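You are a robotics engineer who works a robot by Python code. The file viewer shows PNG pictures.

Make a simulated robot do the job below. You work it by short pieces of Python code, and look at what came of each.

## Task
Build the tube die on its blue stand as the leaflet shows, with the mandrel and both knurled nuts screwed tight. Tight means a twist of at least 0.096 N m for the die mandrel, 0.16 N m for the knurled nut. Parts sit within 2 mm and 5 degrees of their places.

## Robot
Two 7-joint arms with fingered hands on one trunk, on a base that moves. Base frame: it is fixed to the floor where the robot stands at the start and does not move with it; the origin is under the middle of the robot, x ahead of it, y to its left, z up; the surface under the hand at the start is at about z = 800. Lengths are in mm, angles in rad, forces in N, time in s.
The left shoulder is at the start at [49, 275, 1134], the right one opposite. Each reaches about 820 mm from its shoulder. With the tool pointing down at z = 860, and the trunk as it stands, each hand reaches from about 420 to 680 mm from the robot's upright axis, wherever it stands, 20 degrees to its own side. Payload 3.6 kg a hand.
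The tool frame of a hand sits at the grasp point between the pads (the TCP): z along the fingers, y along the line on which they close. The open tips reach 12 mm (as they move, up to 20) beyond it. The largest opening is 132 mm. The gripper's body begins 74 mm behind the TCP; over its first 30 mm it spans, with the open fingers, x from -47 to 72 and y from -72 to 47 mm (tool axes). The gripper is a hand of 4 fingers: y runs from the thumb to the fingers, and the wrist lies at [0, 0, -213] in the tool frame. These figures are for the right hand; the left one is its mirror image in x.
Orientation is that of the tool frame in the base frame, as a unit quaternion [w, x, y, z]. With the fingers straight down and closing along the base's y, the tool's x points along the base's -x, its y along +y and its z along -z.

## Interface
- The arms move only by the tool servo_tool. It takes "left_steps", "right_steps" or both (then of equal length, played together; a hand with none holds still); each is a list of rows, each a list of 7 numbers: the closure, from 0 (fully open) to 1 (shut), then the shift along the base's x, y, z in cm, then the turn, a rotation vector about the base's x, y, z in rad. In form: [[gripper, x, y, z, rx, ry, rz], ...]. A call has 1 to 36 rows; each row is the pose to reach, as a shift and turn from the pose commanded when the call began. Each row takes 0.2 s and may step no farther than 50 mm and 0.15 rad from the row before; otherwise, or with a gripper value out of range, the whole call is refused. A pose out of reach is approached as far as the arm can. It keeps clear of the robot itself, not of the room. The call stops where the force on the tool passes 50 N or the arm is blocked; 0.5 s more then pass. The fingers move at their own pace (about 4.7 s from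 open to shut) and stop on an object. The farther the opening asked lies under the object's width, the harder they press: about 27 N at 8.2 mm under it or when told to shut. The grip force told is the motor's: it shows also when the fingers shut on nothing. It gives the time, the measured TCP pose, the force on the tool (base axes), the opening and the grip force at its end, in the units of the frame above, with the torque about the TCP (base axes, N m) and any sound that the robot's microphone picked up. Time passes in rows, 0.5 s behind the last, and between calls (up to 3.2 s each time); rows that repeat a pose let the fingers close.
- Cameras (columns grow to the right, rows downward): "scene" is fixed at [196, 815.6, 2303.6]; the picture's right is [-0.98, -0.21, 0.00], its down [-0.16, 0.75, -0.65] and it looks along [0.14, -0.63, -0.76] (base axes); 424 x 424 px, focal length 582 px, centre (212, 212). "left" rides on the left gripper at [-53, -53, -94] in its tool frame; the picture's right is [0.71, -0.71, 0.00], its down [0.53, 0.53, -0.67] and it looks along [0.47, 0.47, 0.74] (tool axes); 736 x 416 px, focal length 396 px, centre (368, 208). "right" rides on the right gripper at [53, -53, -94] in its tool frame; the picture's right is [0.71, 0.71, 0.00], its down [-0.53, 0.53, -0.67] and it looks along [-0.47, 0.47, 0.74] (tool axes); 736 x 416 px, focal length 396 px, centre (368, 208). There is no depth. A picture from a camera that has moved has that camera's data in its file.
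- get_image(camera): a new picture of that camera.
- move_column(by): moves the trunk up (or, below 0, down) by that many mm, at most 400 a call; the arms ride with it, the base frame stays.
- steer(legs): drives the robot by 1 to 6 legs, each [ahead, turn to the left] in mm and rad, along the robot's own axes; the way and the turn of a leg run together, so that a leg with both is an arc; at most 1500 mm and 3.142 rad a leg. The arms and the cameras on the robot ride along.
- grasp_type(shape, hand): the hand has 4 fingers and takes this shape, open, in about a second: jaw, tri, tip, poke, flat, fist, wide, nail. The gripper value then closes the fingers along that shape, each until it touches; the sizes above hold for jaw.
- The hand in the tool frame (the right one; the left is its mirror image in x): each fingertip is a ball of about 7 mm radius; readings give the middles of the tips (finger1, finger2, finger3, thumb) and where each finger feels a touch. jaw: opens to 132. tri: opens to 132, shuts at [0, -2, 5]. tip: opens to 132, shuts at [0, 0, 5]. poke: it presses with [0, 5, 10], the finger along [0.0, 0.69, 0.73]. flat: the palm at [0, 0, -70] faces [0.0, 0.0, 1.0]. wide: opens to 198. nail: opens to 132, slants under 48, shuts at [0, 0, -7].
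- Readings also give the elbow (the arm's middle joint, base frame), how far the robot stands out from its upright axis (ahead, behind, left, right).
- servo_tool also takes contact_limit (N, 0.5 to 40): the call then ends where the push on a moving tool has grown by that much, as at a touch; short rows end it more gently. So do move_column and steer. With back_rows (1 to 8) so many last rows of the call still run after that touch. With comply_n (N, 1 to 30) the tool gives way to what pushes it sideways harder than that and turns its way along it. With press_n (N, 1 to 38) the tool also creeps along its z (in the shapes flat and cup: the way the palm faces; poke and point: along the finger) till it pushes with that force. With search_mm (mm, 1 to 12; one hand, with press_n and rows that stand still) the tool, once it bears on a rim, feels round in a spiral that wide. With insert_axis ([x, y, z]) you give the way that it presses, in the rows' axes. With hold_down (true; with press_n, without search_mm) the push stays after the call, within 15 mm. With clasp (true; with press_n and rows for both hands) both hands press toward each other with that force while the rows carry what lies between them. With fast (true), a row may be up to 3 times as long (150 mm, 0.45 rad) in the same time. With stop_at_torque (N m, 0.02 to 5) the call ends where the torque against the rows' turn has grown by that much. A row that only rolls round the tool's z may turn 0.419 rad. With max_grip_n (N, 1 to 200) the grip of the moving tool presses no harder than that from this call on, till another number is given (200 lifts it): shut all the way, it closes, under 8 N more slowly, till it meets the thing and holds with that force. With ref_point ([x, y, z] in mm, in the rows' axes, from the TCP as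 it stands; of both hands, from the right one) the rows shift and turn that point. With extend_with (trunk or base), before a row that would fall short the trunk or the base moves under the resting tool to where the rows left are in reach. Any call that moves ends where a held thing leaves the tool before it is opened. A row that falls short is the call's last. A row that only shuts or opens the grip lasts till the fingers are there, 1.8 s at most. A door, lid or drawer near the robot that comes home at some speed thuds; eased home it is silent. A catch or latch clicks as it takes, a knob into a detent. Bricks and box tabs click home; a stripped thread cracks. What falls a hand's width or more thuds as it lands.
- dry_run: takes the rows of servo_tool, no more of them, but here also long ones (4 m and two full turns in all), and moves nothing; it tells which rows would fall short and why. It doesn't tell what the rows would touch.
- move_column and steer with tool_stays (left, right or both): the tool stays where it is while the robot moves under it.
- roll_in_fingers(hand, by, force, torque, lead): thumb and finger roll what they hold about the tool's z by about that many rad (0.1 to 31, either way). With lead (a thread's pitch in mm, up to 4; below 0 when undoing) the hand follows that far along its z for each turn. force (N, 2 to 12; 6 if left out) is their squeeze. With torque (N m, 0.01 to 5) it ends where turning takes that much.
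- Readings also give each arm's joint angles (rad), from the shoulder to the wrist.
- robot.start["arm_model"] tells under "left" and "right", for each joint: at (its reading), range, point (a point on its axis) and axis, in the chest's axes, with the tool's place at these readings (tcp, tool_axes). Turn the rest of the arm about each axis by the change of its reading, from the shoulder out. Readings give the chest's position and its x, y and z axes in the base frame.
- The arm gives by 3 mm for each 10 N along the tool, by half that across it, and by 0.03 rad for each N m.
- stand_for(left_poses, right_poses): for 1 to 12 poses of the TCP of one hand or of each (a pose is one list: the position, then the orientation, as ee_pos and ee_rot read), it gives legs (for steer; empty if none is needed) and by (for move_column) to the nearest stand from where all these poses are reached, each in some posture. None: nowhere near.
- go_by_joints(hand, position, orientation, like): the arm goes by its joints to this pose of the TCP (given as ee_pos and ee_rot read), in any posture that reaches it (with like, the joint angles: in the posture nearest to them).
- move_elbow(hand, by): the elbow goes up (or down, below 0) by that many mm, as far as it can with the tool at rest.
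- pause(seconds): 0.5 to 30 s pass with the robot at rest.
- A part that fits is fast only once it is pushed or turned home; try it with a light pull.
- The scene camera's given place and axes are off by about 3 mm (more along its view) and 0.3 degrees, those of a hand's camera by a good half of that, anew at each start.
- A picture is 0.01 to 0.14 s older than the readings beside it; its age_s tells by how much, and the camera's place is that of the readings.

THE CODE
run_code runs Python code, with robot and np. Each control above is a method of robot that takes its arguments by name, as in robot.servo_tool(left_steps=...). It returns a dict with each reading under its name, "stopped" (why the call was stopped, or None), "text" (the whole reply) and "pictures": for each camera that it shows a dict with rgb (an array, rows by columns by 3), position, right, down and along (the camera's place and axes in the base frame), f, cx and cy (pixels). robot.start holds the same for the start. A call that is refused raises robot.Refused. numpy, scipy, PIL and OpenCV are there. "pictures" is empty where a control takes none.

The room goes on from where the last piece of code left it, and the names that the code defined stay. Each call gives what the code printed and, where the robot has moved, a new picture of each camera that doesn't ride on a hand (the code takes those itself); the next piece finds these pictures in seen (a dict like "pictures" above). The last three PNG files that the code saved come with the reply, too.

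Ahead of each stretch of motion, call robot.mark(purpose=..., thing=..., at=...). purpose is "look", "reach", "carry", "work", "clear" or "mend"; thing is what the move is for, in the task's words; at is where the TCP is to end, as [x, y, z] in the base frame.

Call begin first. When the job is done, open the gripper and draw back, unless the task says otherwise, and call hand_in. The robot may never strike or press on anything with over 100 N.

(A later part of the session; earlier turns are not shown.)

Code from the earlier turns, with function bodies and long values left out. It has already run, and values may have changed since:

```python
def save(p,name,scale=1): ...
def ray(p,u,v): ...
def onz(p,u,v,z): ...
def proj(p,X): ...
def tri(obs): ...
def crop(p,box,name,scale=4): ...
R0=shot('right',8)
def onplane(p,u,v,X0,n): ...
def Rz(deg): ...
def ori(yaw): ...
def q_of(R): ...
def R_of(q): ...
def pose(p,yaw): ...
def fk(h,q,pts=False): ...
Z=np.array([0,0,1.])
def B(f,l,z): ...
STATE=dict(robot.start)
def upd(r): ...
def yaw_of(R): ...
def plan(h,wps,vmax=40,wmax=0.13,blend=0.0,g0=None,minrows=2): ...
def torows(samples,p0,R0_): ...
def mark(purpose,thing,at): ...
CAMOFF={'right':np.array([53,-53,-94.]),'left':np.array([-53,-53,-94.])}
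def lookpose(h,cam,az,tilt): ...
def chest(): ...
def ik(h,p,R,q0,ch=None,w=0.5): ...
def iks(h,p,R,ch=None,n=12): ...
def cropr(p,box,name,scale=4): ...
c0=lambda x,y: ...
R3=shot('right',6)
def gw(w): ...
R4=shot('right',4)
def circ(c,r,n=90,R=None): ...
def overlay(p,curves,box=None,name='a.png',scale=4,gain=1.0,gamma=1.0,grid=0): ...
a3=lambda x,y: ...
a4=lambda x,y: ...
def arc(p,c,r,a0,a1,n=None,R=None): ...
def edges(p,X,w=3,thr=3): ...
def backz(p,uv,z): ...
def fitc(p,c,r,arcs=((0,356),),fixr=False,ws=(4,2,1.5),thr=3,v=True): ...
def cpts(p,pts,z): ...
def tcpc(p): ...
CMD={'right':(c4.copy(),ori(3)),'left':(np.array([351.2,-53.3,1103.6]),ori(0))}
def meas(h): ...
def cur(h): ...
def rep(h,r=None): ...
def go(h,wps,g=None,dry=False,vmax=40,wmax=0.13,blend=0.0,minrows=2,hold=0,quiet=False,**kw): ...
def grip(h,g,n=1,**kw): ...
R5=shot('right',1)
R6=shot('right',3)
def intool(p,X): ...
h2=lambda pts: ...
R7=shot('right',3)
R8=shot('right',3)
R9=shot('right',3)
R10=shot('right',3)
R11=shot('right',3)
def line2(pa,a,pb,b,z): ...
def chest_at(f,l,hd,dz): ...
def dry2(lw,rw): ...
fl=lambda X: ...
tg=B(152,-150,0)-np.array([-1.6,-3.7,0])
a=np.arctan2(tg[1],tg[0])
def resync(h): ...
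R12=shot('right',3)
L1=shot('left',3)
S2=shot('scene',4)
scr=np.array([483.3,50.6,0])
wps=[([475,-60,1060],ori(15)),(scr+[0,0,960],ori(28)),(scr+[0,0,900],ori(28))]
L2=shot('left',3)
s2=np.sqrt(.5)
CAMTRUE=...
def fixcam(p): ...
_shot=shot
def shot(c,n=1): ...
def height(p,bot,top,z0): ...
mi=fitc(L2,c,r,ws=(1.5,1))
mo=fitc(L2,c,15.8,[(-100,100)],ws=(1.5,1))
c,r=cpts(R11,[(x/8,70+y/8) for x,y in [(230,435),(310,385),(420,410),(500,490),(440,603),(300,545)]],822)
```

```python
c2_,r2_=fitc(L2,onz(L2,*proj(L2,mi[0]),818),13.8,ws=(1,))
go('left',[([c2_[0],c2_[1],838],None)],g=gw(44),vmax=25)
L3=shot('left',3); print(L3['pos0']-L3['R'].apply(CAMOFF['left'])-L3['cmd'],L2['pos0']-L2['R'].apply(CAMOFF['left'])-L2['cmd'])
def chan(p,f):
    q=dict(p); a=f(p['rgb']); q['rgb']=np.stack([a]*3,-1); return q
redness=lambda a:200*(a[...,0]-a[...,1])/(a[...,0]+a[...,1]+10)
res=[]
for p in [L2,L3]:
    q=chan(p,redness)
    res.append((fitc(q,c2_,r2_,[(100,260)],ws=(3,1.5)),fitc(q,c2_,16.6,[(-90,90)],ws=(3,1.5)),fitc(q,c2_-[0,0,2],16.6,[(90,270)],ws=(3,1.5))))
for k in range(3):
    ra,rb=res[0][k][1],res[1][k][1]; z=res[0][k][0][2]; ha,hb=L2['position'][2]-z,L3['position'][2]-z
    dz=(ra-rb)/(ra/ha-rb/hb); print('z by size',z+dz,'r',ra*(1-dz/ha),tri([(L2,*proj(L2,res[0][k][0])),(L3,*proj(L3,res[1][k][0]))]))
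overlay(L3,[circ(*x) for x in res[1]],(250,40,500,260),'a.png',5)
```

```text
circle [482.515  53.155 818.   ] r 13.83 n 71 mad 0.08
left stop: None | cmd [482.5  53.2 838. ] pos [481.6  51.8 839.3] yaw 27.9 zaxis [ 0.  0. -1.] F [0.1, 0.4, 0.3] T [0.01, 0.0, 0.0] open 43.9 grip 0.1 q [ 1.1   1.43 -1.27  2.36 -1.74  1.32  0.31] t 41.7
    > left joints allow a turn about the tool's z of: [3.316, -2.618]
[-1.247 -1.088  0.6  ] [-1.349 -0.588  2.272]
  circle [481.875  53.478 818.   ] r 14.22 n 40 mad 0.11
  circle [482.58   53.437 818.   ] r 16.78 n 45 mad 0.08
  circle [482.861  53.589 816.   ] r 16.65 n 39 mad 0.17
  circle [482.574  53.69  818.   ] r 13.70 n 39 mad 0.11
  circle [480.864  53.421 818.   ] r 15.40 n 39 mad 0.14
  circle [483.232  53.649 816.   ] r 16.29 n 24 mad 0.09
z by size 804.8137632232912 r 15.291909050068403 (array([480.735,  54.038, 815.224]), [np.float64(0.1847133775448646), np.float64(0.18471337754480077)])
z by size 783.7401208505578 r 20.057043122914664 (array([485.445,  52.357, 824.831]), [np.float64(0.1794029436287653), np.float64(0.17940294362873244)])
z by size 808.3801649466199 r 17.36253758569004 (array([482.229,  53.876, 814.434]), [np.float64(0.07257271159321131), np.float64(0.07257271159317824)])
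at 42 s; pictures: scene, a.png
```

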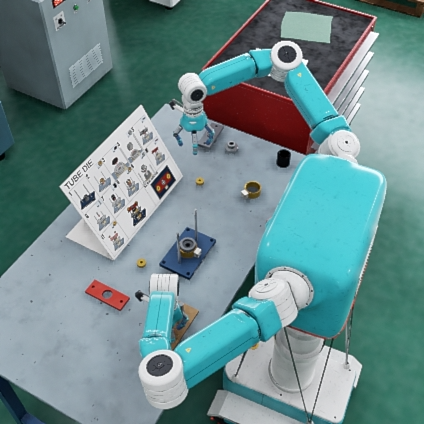

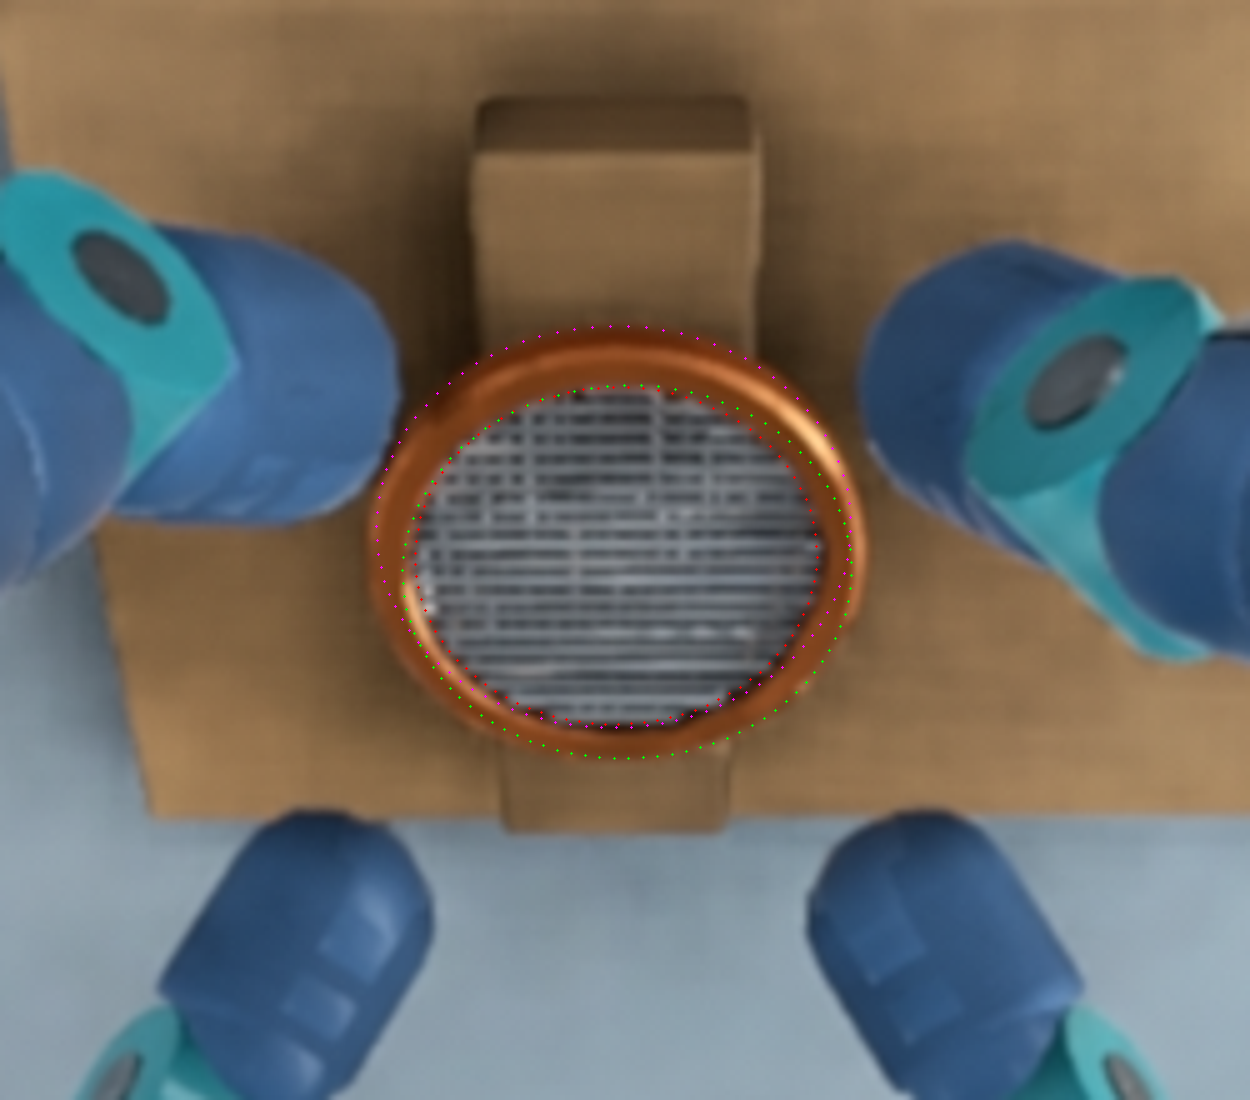

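```python
b2=lambda x,y:(L2,310+x/8,y/8); b3=lambda x,y:(L3,250+x/5,40+y/5)
for n,a,b in [('near rim',b2(465,326),b3(618,326)),('far rim',b2(465,907),b3(618,760)),('rib near top',b2(461,106),b3(616,152)),('rib near bot',b2(458,60),b3(614,96)),('rib far',b2(468,1036),b3(615,833)),('board far',b2(468,1046),b3(615,817))]:
    X,e=tri([a,b]); print(n,fl(X),np.round(e,2))
for z in [816,818,820]:
    print(z,cpts(L2,[b2(*x)[1:] for x in [(166,615),(762,615),(465,907),(465,335)]],z),cpts(L3,[b3(*x)[1:] for x in [(366,545),(867,545),(618,760),(618,338)]],z))
print(np.linalg.norm(onz(*b3(472,152),815)-onz(*b3(761,152),815)))
print(height(L3,b3(614,96)[1:],b3(616,152)[1:],805.5))
```

```text
near rim [462.816 192.024 816.121] [0.37 0.37]
far rim [429.133 191.998 818.494] [0.23 0.23]
rib near top [473.717 192.196 815.189] [0.37 0.37]
rib near bot [473.447 192.302 805.858] [0.31 0.31]
rib far [416.662 191.976 812.585] [0.36 0.36]
board far [410.728 191.929 803.873] [0.31 0.31]
816 (array([481.688,  53.266, 816.   ]), np.float64(17.29196943442365)) (array([481.301,  54.055, 816.   ]), np.float64(17.388735452797373))
818 (array([482.535,  53.005, 818.   ]), np.float64(17.09701277765773)) (array([482.601,  53.683, 818.   ]), np.float64(17.08700483587851))
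820 (array([483.382,  52.743, 820.   ]), np.float64(16.90205612089308)) (array([483.901,  53.312, 820.   ]), np.float64(16.78527421896137))
17.36574850729083
(np.float64(814.2), np.float64(0.20908048332806162))
at 42 s; pictures: none, as the robot has not moved
```

```python
go('left',[([482.4,53.7,823.3],None)],vmax=10)
grip('left',1,3,max_grip_n=6)
L4=shot('left',3); overlay(L4,[],(250,60,500,280),'a.png',5)
```

```text
left stop: None | cmd [482.4  53.7 823.3] pos [482.1  54.4 825.1] yaw 27.9 zaxis [ 0.001  0.002 -1.   ] F [-0.5, -0.5, 0.3] T [-0.02, 0.04, 0.03] open 43.9 grip 0.0 q [ 1.07  1.41 -1.29  2.34 -1.78  1.3   0.31] t 42.8
    > left joints allow a turn about the tool's z of: [3.316, -2.618]
left stop: None | cmd [482.4  53.7 823.3] pos [481.8  54.4 825.1] yaw 27.9 zaxis [ 0.  0. -1.] F [0.1, 0.1, 0.2] T [0.01, 0.02, -0.04] open 29.7 grip 5.9 q [ 1.07  1.41 -1.29  2.34 -1.78  1.3   0.31] t 44.2
    > left_mean force: [0.14, 0.0, 0.33]
    > left_touch: [[-16.8, 0.4, 5.3], [1.2, 16.8, 5.3], [17.2, -1.4, 5.6], [-0.6, -16.2, 4.3]]
    > right_mean force: [0.05, 0.05, 0.03]
    > left joints allow a turn about the tool's z of: [3.316, -2.618]
    tips [[-21.0, -0.2, 5.2], [-0.1, 20.3, 4.4], [21.4, 0.1, 5.0], [0.4, -21.1, 4.9]]
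at 44 s; pictures: scene, a.png
```

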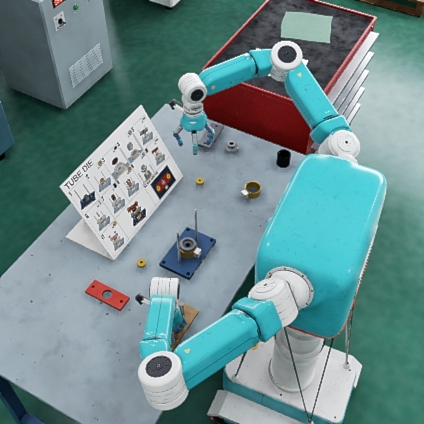

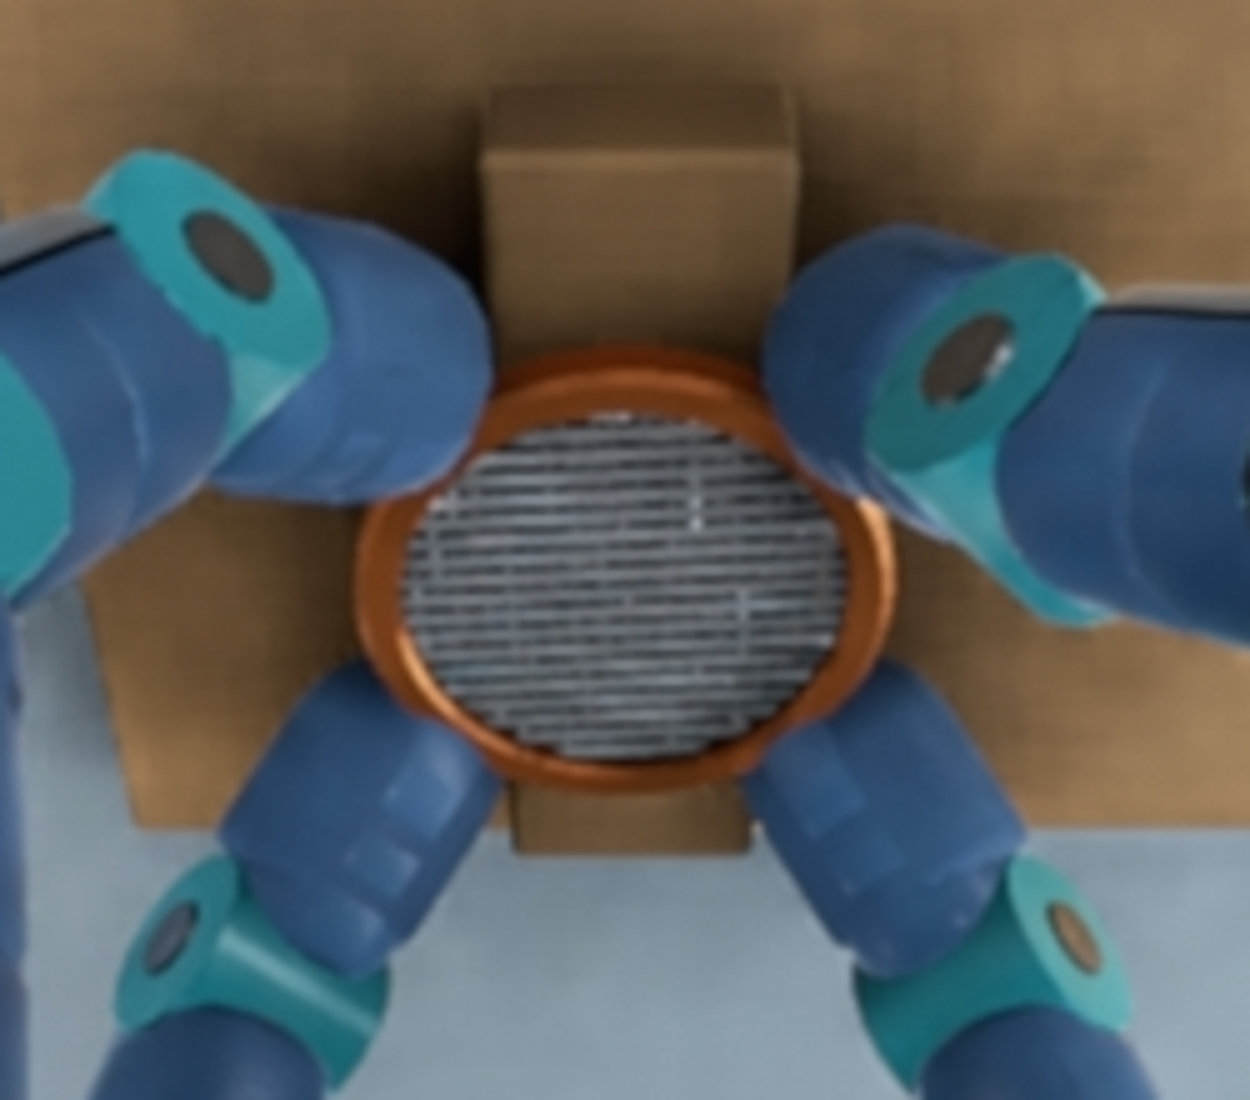

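```python
SL=np.array([498.0,-238.5,0])
mark('carry','screen pack',SL+[0,0,869])
go('left',[([482.4,53.7,850],None)],vmax=12)
if 26<STATE['left_opening']<33:
    go('left',[([484,53,920],None),([500,-110,1005],None),(SL+[0,0,1005],None),(SL+[0,0,940],None)],blend=0.8)
L5=shot('left',3); save(L5,'a.png',2)
```

```text
left stop: None | cmd [482.4  53.7 850. ] pos [480.5  54.3 852.4] yaw 27.9 zaxis [ 0.001  0.002 -1.   ] F [0.0, 0.2, 0.6] T [0.03, -0.02, -0.02] open 29.7 grip 5.6 q [ 1.12  1.45 -1.25  2.37 -1.7   1.34  0.3 ] t 45.6
    > left_touch: [[-16.4, 1.7, 5.2], [1.4, 17.4, 5.3], [17.4, -0.9, 5.3], [-0.7, -17.3, 4.7]]
    > left joints allow a turn about the tool's z of: [3.316, -2.618]
left stop: None | cmd [ 498.  -238.5  940. ] pos [ 496.2 -237.8  941. ] yaw 27.9 zaxis [ 0.001  0.002 -1.   ] F [-0.2, -0.3, -0.4] T [0.01, 0.01, 0.01] open 30.0 grip 5.7 q [ 1.64  0.55 -1.28  1.76 -1.48  1.56  0.66] t 48.8
    > left_touch: [[-16.6, 1.6, 4.4], [1.1, 17.6, 4.9], [17.0, -0.5, 4.6], [-0.2, -16.9, 4.6]]
    > left joints allow a turn about the tool's z of: [3.665, -2.269]
at 49 s; pictures: scene, a.png
```

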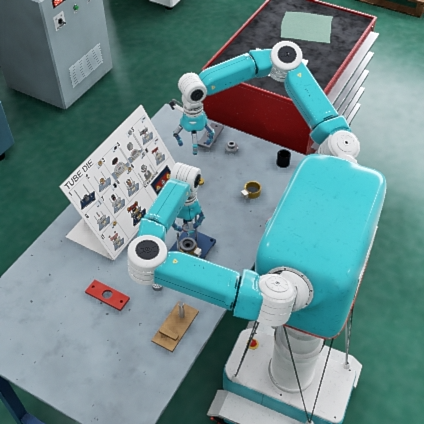

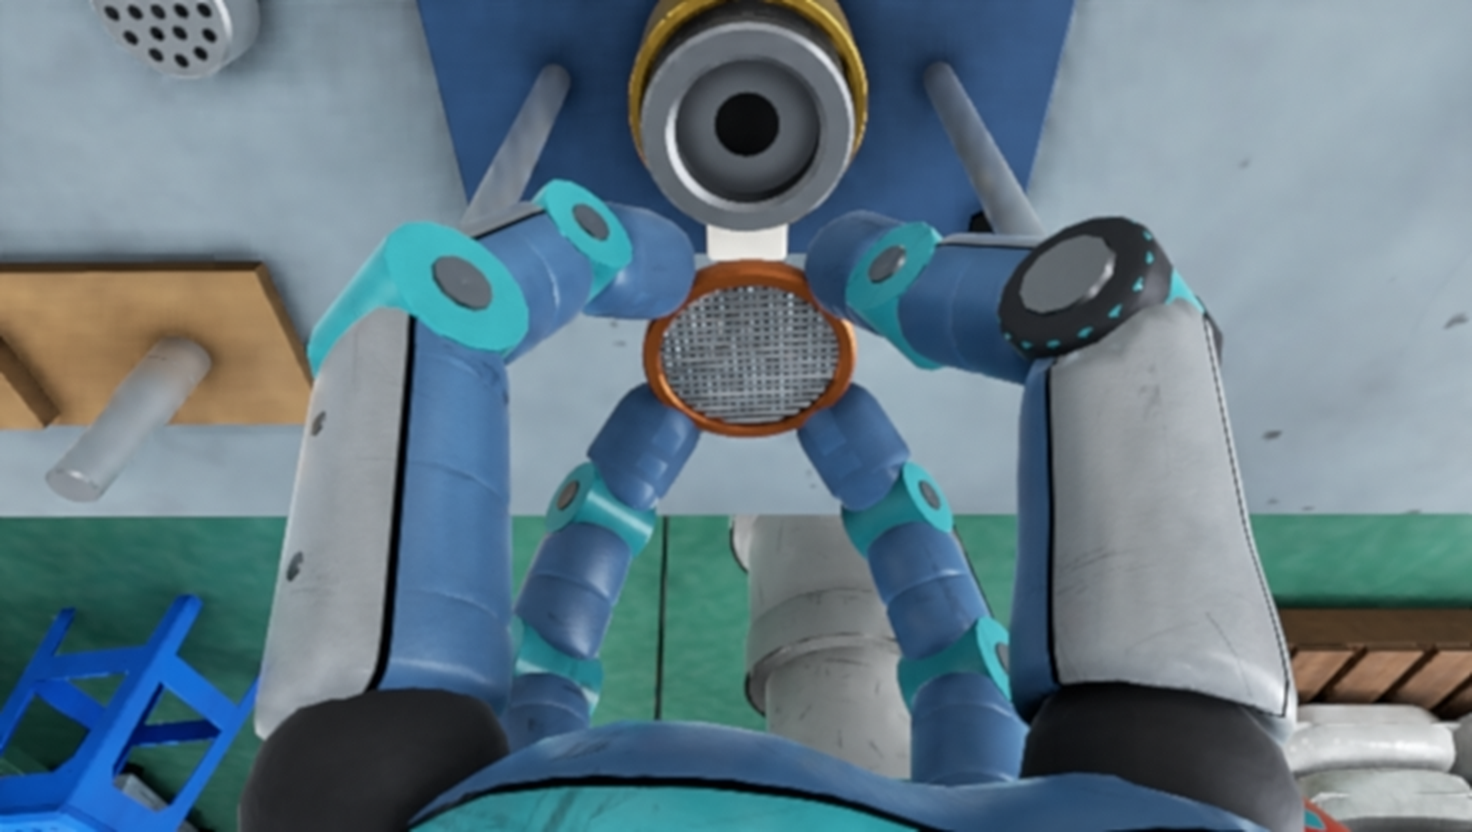

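```python
h5=fitc(L5,onz(L5,747/2,124/2,847),7.6)
o5=fitc(L5,[*h5[0][:2],854.5],24.4,[(20,90),(270,340)],ws=(2,1))
print(cpts(L4,[(250+x/5,60+y/5) for x,y in [(353,580),(899,580),(626,793),(626,366)]],817.6))
zs=940-5.7
c,r=cpts(L5,[(250+x/5,60+y/5) for x,y in [(353,580),(899,580),(626,793),(626,366)]],zs); print(c,r)
s5=fitc(L5,c,r,[(-25,25),(70,95),(265,290)],ws=(2,1))
overlay(L5,[circ(*h5),circ(*o5),circ(*s5)],(290,0,460,230),'a.png',5)
off=(s5[0]-L5['cmd'])[:2]; print(off)
t=h5[0][:2]-off; print(t)
go('left',[([*t,915],None),([*t,890],None)],vmax=15)
L6=shot('left',3)
h6=fitc(L6,h5[0],h5[1],[(60,300)]); print(tri([(L5,*proj(L5,h5[0])),(L6,*proj(L6,h6[0]))]))
overlay(L6,[circ(*h6),circ(*o5)],(270,20,480,230),'b.png',5)
```

```text
circle [ 500.419 -239.285  847.   ] r 7.59 n 89 mad 0.01
  circle [ 500.507 -239.407  854.5  ] r 24.50 n 30 mad 0.07
(array([482.578,  53.737, 817.6  ]), np.float64(16.940900734972153))
[ 497.959 -238.445  934.3  ] 16.96169016110921
  circle [ 497.746 -238.017  934.3  ] r 16.63 n 21 mad 0.03
[-0.254  0.483]
[ 500.674 -239.769]
left stop: None | cmd [ 500.7 -239.8  890. ] pos [ 499.5 -239.3  892. ] yaw 27.9 zaxis [ 0.  0. -1.] F [-1.5, -0.6, -0.1] T [0.0, -0.02, 0.05] open 29.7 grip 6.2 q [ 1.57  0.52 -1.34  1.75 -1.57  1.49  0.66] t 50.5
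    > left_touch: [[-16.7, 0.5, 4.9], [0.9, 16.8, 5.0], [17.2, 0.1, 4.9], [-1.2, -17.1, 5.0]]
    > left joints allow a turn about the tool's z of: [3.665, -2.269]
  circle [ 500.249 -238.961  847.   ] r 7.58 n 60 mad 0.02
(array([ 501.06 , -239.326,  848.592]), [np.float64(0.1305078043974094), np.float64(0.13050780439744242)])
at 50 s; pictures: scene, a.png, b.png
```

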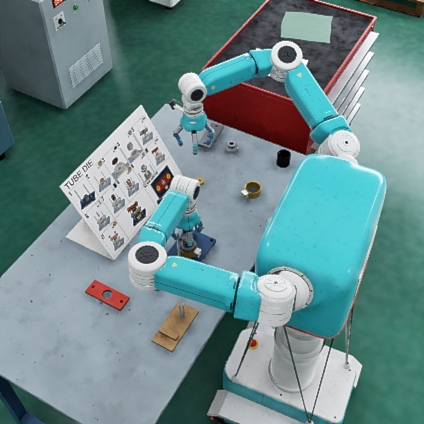

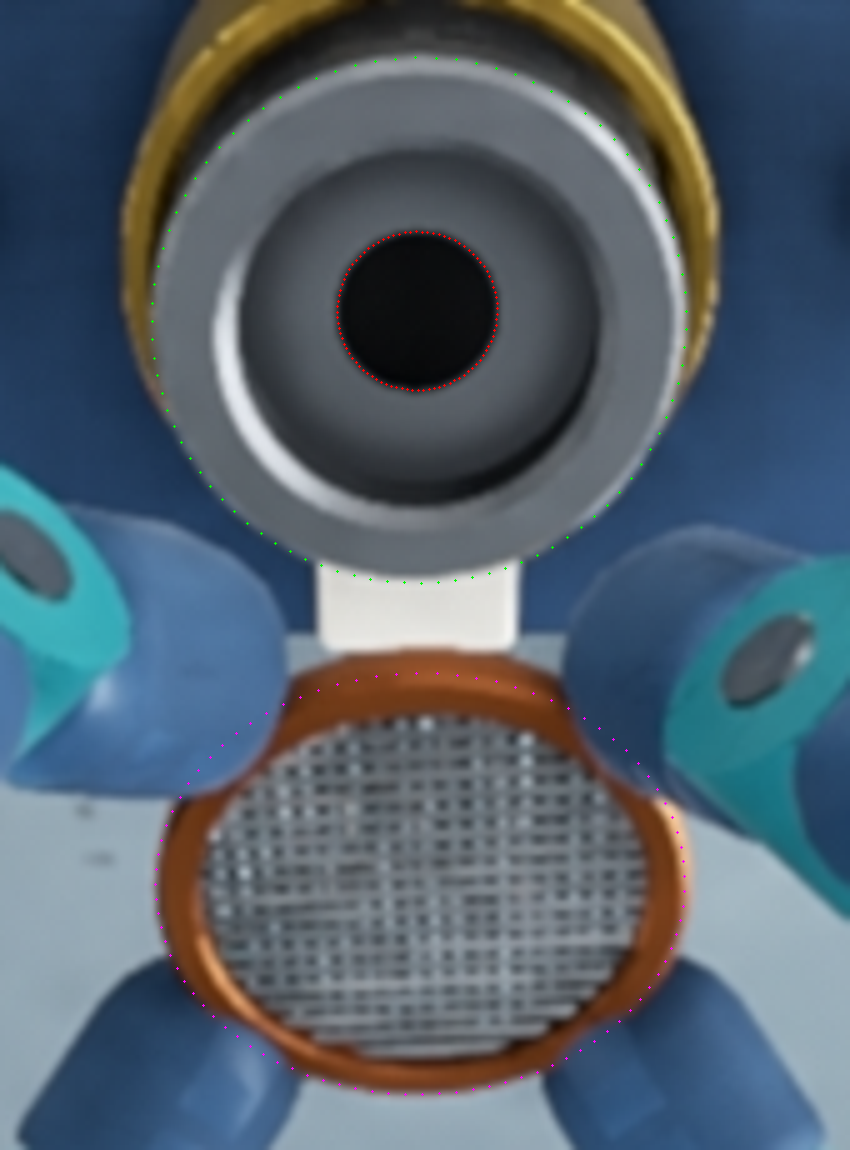

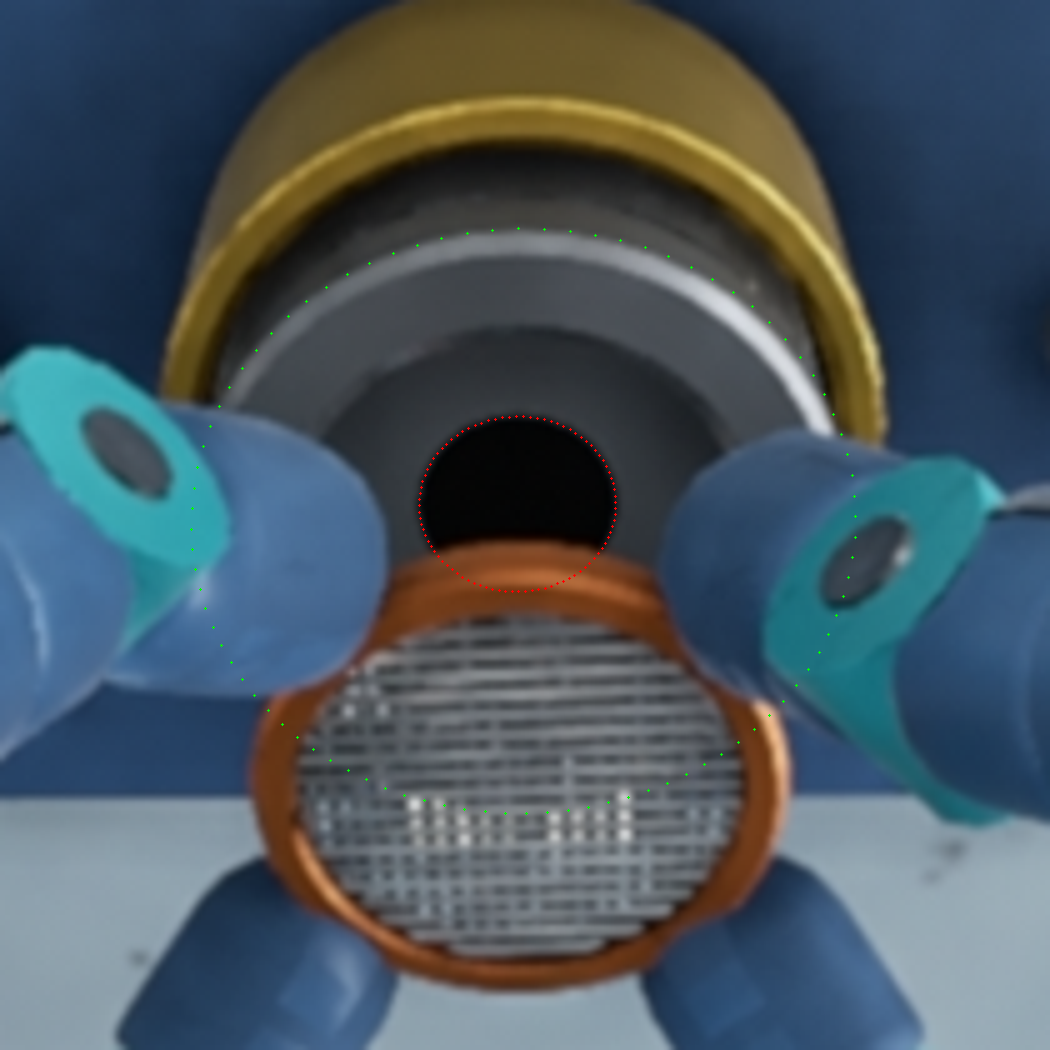

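```python
def down(h,xy,z,lim=3,v=3,R=None):
    p0,R0_=cur(h); tgt=np.array([xy[0],xy[1],z]); dz=meas(h)[0][2]-p0[2]; R=R or R0_
    mid=np.array([xy[0],xy[1],p0[2]-min(4,0.3*(p0[2]-z))])
    r=go(h,[(mid,R),(tgt,R)],vmax=v,contact_limit=lim,quiet=True)
    if r['stopped']: CMD[h]=(np.array([xy[0],xy[1],meas(h)[0][2]-dz-0.3*max(0,STATE[h+'_ft_force'][2])]),R)
    rep(h,r); return r
down('left',[500.6,-239.3],864,lim=2,v=2.5)
L7=shot('left',3)
o7=fitc(L7,o5[0],o5[1],[(-20,20),(160,200),(72,88),(272,288)],ws=(2,1))
overlay(L7,[circ(*o7),circ([500.6,-239.3,856],19.3)],(260,50,490,260),'a.png',5)
```

```text
left stop: stopped in row 13 (left hand): the force on the tool changed by as much as was asked; the commanded pose now lies on the row's line, as far along as the tool got | cmd [ 500.6 -239.3  866.8] pos [ 499.2 -238.8  869.1] yaw 27.9 zaxis [ 0.001  0.002 -1.   ] F [0.0, 0.3, 0.9] T [0.05, 0.04, -0.01] open 29.7 grip 6.3 q [ 1.54  0.5  -1.37  1.74 -1.61  1.46  0.66] t 53.5
    > left_touch: [[-16.7, 1.1, 4.9], [1.2, 18.1, 6.6], [16.7, -1.1, 5.0], [-1.0, -16.6, 4.0]]
    > left joints allow a turn about the tool's z of: [3.665, -2.269]
    > stopped in row 13 (left hand): the force on the tool changed by as much as was asked; the commanded pose now lies on the row's line, as far along as the tool got
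  circle [ 500.596 -239.125  854.5  ] r 24.53 n 14 mad 0.08
at 53 s; pictures: scene, a.png
```

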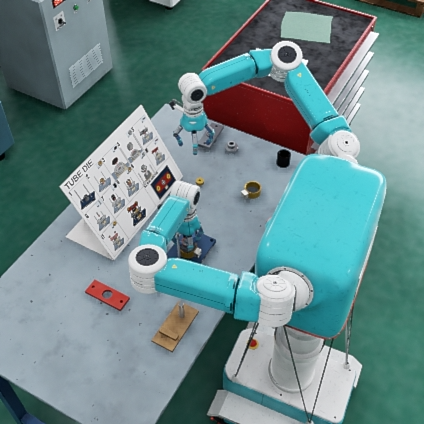

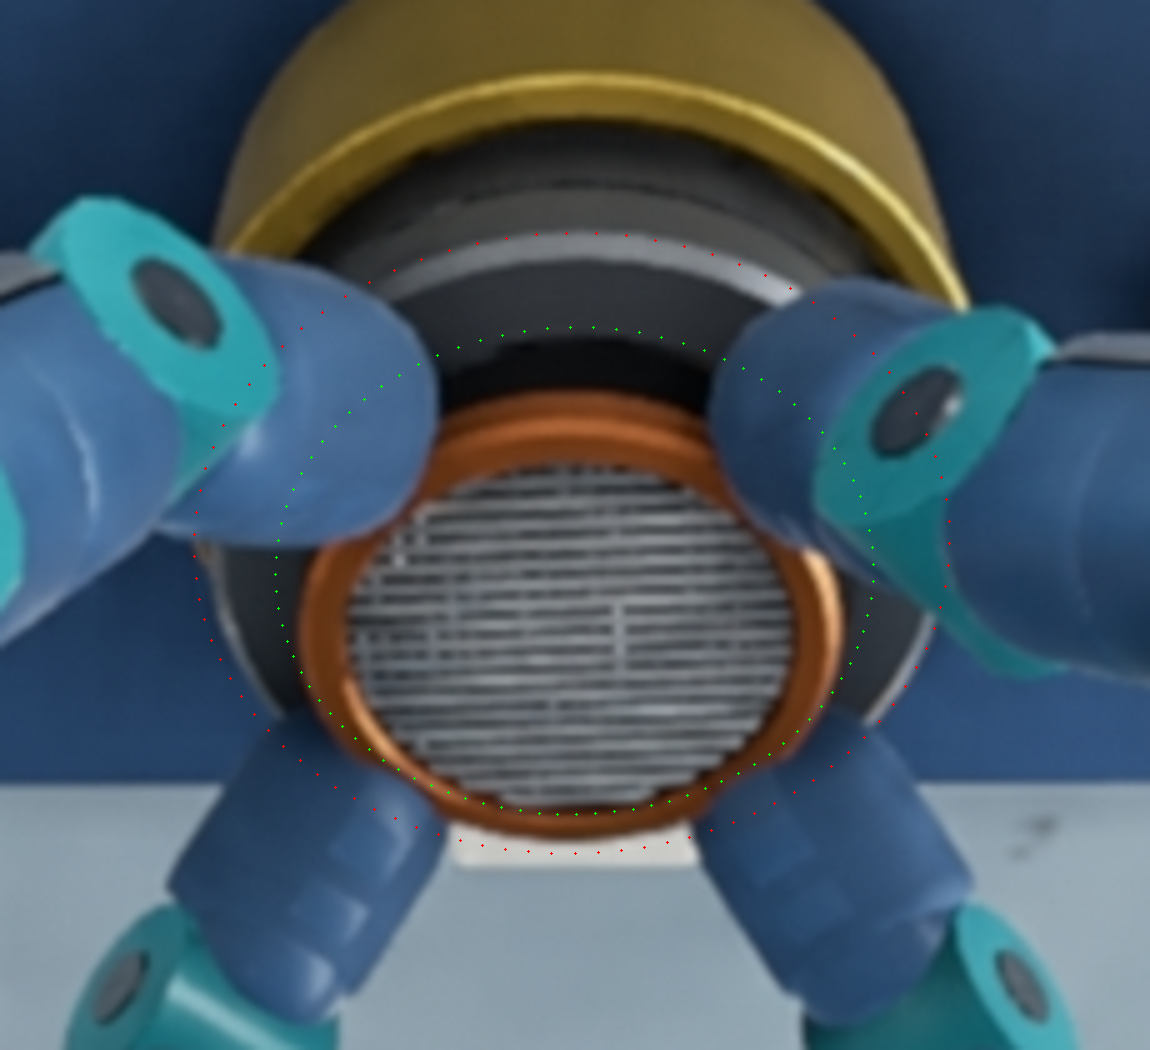

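```python
c,r=cpts(L7,[(260+x/5,50+y/5) for x,y in [(214,605),(936,612),(280,715),(873,722),(578,232),(385,293),(790,290)]],854.5); print(c,r)
if np.linalg.norm(c[:2]-[500.6,-239.3])<1.1:
    grip('left',gw(44),1)
    L8=shot('left',3); overlay(L8,[],(260,50,490,260),'a.png',5,gamma=0.8)
```

```text
[ 500.818 -239.741  854.5  ] 23.87554661246901
left stop: None | cmd [ 500.6 -239.3  866.8] pos [ 499.7 -238.6  868.6] yaw 28.4 zaxis [ 0.  0. -1.] F [0.5, -0.4, 0.3] T [-0.01, 0.0, 0.04] open 44.0 grip 0.0 q [ 1.53  0.5  -1.37  1.74 -1.61  1.46  0.66] t 54.8
    > left_mean force: [-0.07, 0.18, 0.72]
    > right_mean force: [-0.14, -0.15, 0.07]
    > left joints allow a turn about the tool's z of: [3.665, -2.269]
    tips [[-29.6, 0.7, 5.1], [-0.8, 28.9, 5.1], [31.0, 0.3, 5.6], [-0.5, -29.1, 5.2]]
at 55 s; pictures: scene, a.png
```

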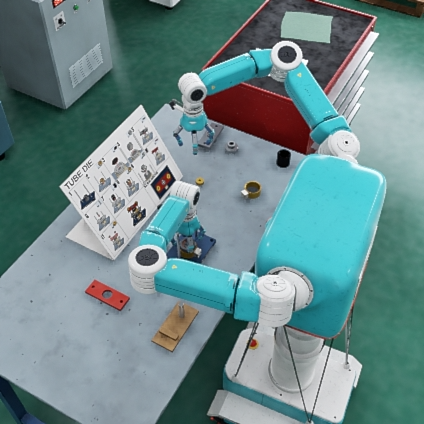

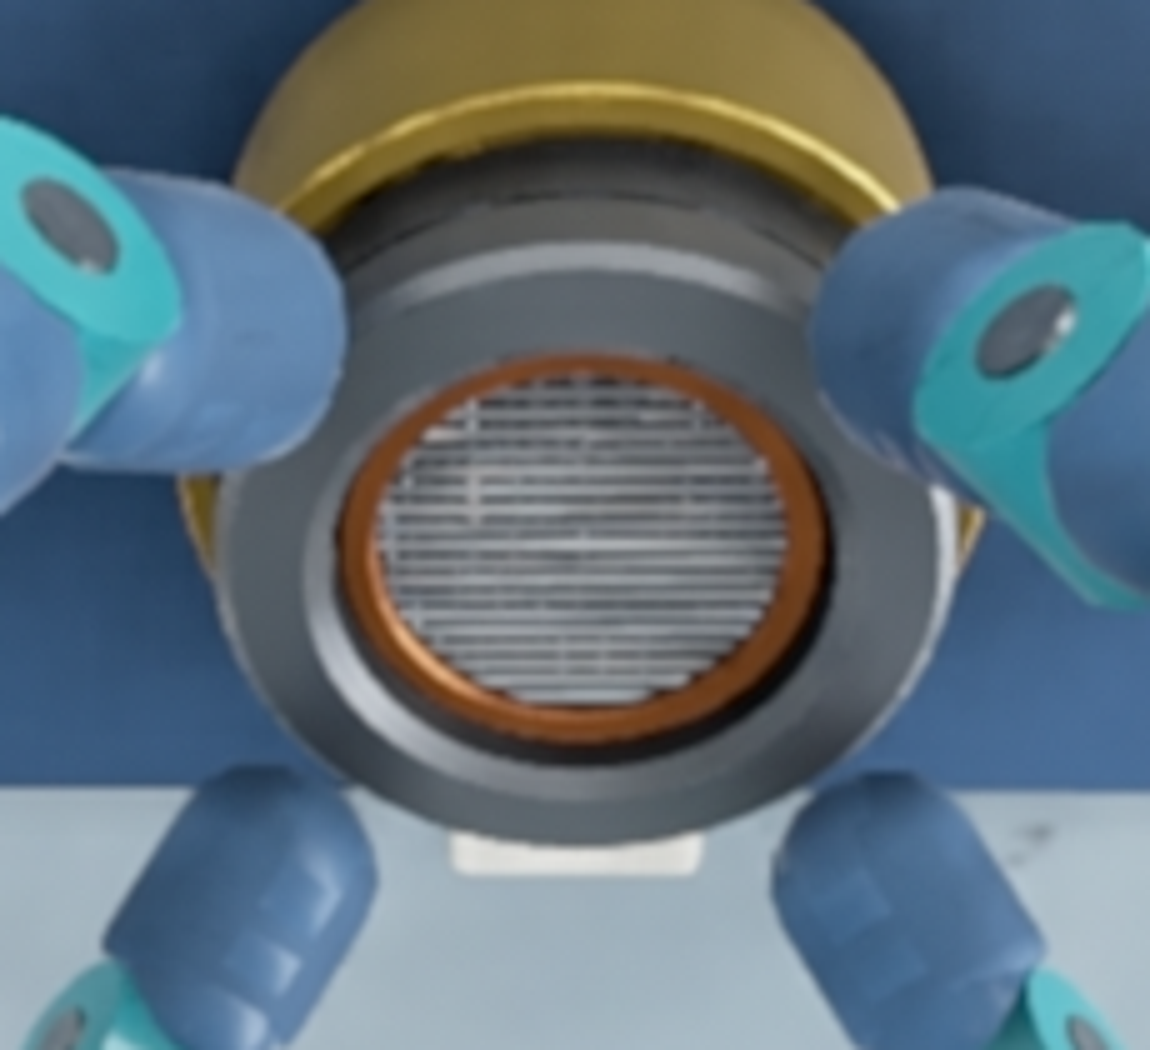

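```python
k5=lambda pts:[(260+x/5,50+y/5) for x,y in pts]
print(cpts(L8,k5([(215,565),(953,560),(585,243),(580,847),(290,735),(885,715)]),854.5))
print(cpts(L8,k5([(378,535),(789,535),(583,373),(580,705)]),850))
print(cpts(L8,k5([(343,545),(826,545),(580,745)]),850))
bk=onz(L5,157/2,12/2,815); print(bk)
mark('reach','breaker plate',[562,-98,820])
go('left',[([500.6,-239.3,935],None)],g=gw(50),vmax=30,quiet=True)
L9=shot('left',2)
go('left',[([500.6,-239.3,1005],None),([562,-98.5,1000],None),([562,-98.5,865],None)],blend=0.7)
L10=shot('left',3); overlay(L9,[],(290,0,460,150),'b.png',6); save(L10,'a.png',2)
```

```text
(array([ 500.437, -239.8  ,  854.5  ]), np.float64(23.96669559922588))
(array([ 499.842, -239.769,  850.   ]), np.float64(13.642058499124811))
(array([ 498.862, -239.557,  850.   ]), np.float64(16.28257242412905))
[ 560.254 -100.834  815.   ]
left stop: None | cmd [562.  -98.5 865. ] pos [561.1 -99.4 867.2] yaw 28.4 zaxis [ 0.  0. -1.] F [-0.5, 0.2, 0.3] T [0.01, 0.01, 0.01] open 49.5 grip 0.1 q [ 1.36  0.91 -1.28  1.9  -1.63  1.48  0.39] t 58.8
    > left joints allow a turn about the tool's z of: [3.316, -2.618]
at 59 s; pictures: scene, b.png, a.png
```

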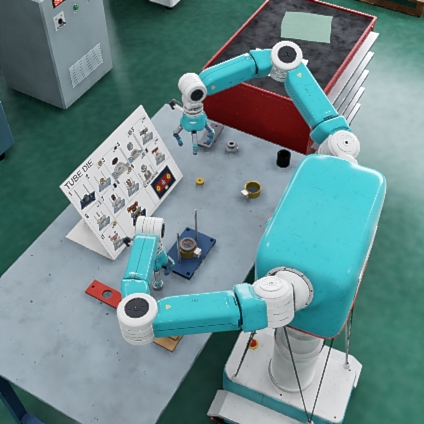

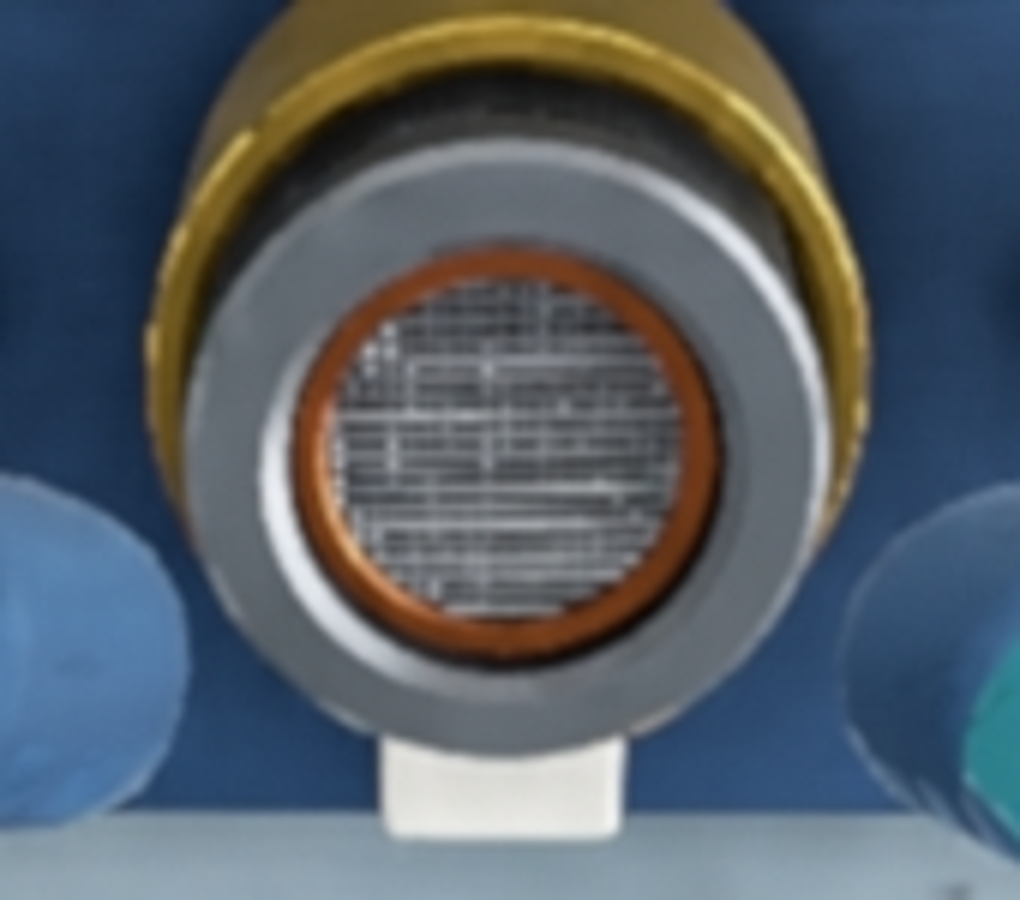

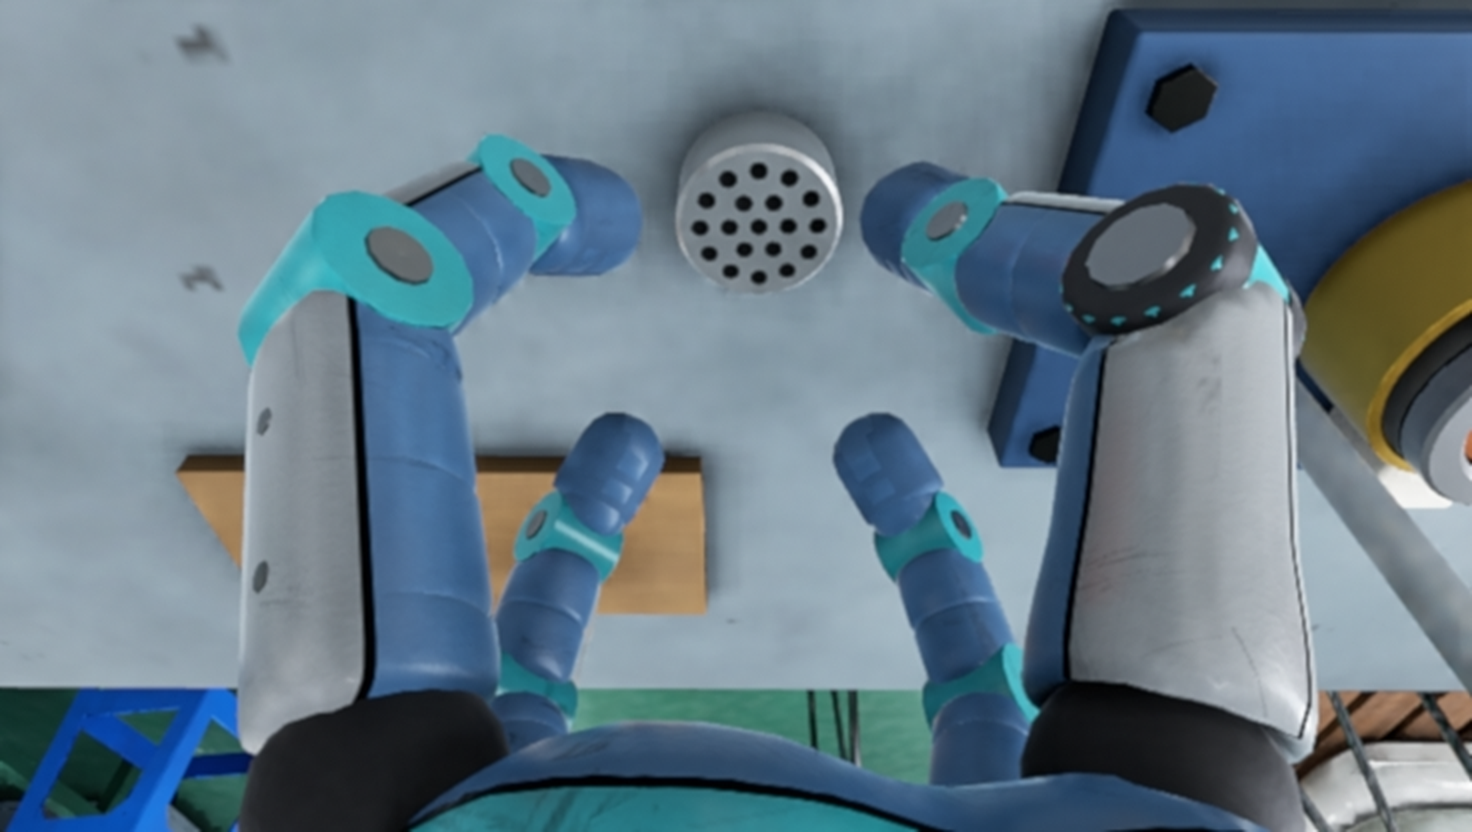

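```python
cb,rb=cpts(L10,h2([(759,111),(693,147),(826,147),(720,120),(800,121)]),799); b=fitc(L10,cb,rb,[(115,245)],ws=(2,1))
for z in [813,815,817]:
    c,r=cpts(L10,h2([(676,220),(844,220),(760,294),(760,143)]),z); print(z,c,r,onz(L10,759/2,226.5/2,z+1))
```

```text
circle [ 560.723 -100.417  799.   ] r 16.81 n 32 mad 0.05
813 [ 560.381 -100.496  813.   ] 16.80684893020161 [ 560.36 -100.28  814.  ]
815 [ 561.42  -100.742  815.   ] 16.575445255003185 [ 561.407 -100.531  816.   ]
817 [ 562.46  -100.989  817.   ] 16.344041579805005 [ 562.454 -100.783  818.   ]
at 59 s; pictures: none, as the robot has not moved
```

```python
go('left',[([560.8,-100.4,816.6],None)],vmax=20)
grip('left',1,3,max_grip_n=8)
L11=shot('left',3); overlay(L11,[],(260,50,490,260),'a.png',4)
```

```text
left stop: None | cmd [ 560.8 -100.4  816.6] pos [560.  -99.6 817.6] yaw 28.4 zaxis [ 0.  0. -1.] F [0.1, -1.0, 1.2] T [0.05, 0.03, 0.0] open 49.5 grip 0.0 q [ 1.29  0.87 -1.34  1.86 -1.73  1.42  0.39] t 60.1
    > left joints allow a turn about the tool's z of: [3.316, -2.618]
left stop: None | cmd [ 560.8 -100.4  816.6] pos [560.2 -98.9 818.5] yaw 28.4 zaxis [ 0.  0. -1.] F [0.3, 0.7, 0.7] T [-0.02, -0.01, -0.03] open 30.6 grip 5.7 q [ 1.29  0.87 -1.34  1.87 -1.73  1.42  0.39] t 61.9
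    > left_mean force: [0.0, 0.02, 0.06]
    > left_touch: [[-15.9, -0.2, 4.9], [0.7, 16.9, 4.7], [17.7, -0.2, 4.6], [0.1, -16.1, 4.7]]
    > right_mean force: [0.14, 0.01, -0.23]
    > left joints allow a turn about the tool's z of: [3.316, -2.618]
    tips [[-20.3, 0.1, 5.4], [-0.3, 22.1, 4.6], [22.2, -0.5, 5.0], [0.2, -20.9, 5.3]]
at 62 s; pictures: scene, a.png
```

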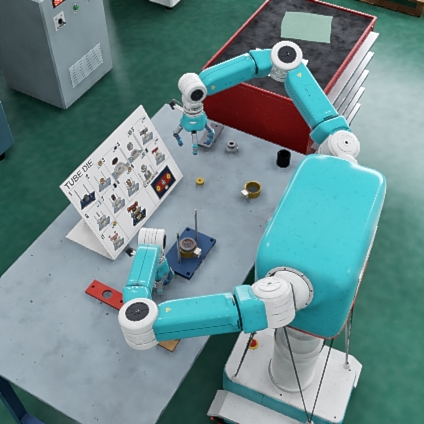

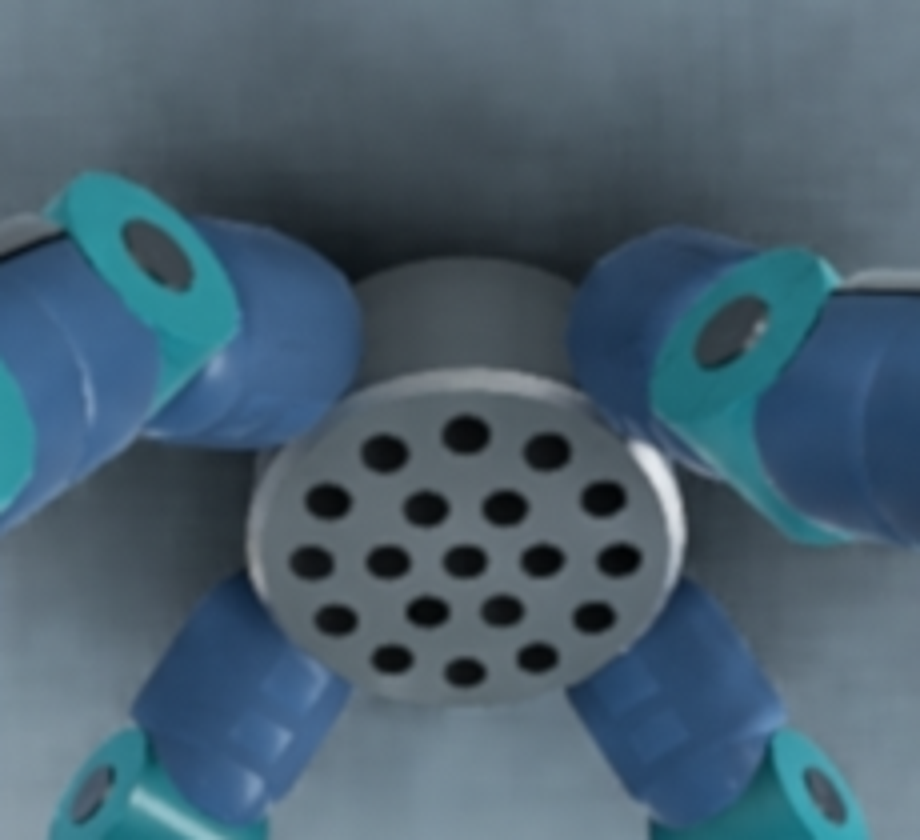

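```python
print(tri([(L10,759/2,226.5/2),(L11,260+465/4,50+561.5/4)]))
mark('carry','breaker plate',[501,-239.6,868])
go('left',[([560.8,-100.4,850],None)],vmax=15,quiet=True)
if 27<STATE['left_opening']<34:
    go('left',[([560.8,-100.4,1005],None),([501.2,-239.7,1010],None),([501.2,-239.7,930],None)],blend=0.7,quiet=True)
    L12=shot('left',3)
    go('left',[([501.2,-239.7,885],None)],vmax=15)
L13=shot('left',3)
for p in [L12,L13]:
    o=fitc(p,[500.5,-239.6,854],24.1,[(130,230)] if p is L13 else [(70,290)],ws=(2,1),fixr=False)
    print(onz(p,260+465/4,50+561.5/4,p['cmd'][2]-1.8))
overlay(L12,[circ([500.5,-239.6,854],24.1)],(260,0,490,260),'b.png',4)
overlay(L13,[circ([500.5,-239.6,854],24.1)],(260,50,490,260),'a.png',4)
```

```text
(array([ 563.342, -101.217,  819.827]), [np.float64(0.21619811243414633), np.float64(0.21619811243419504)])
left stop: None | cmd [ 501.2 -239.7  885. ] pos [ 500.8 -237.6  887.5] yaw 28.4 zaxis [ 0.  0. -1.] F [-0.4, 0.3, -0.4] T [0.01, 0.01, 0.02] open 29.8 grip 7.8 q [ 1.56  0.52 -1.35  1.75 -1.58  1.49  0.66] t 67.6
    > left_touch: [[-15.1, -0.1, 4.8], [-0.8, 16.7, 4.6], [17.3, -0.1, 5.7], [0.2, -15.5, 5.6]]
    > left joints allow a turn about the tool's z of: [3.665, -2.269]
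  circle [ 500.419 -240.034  854.   ] r 24.01 n 38 mad 0.08
[ 499.608 -239.373  928.2  ]
  circle [ 500.263 -240.38   854.   ] r 24.37 n 17 mad 0.01
[ 499.59  -239.552  883.2  ]
at 68 s; pictures: scene, b.png, a.png
```

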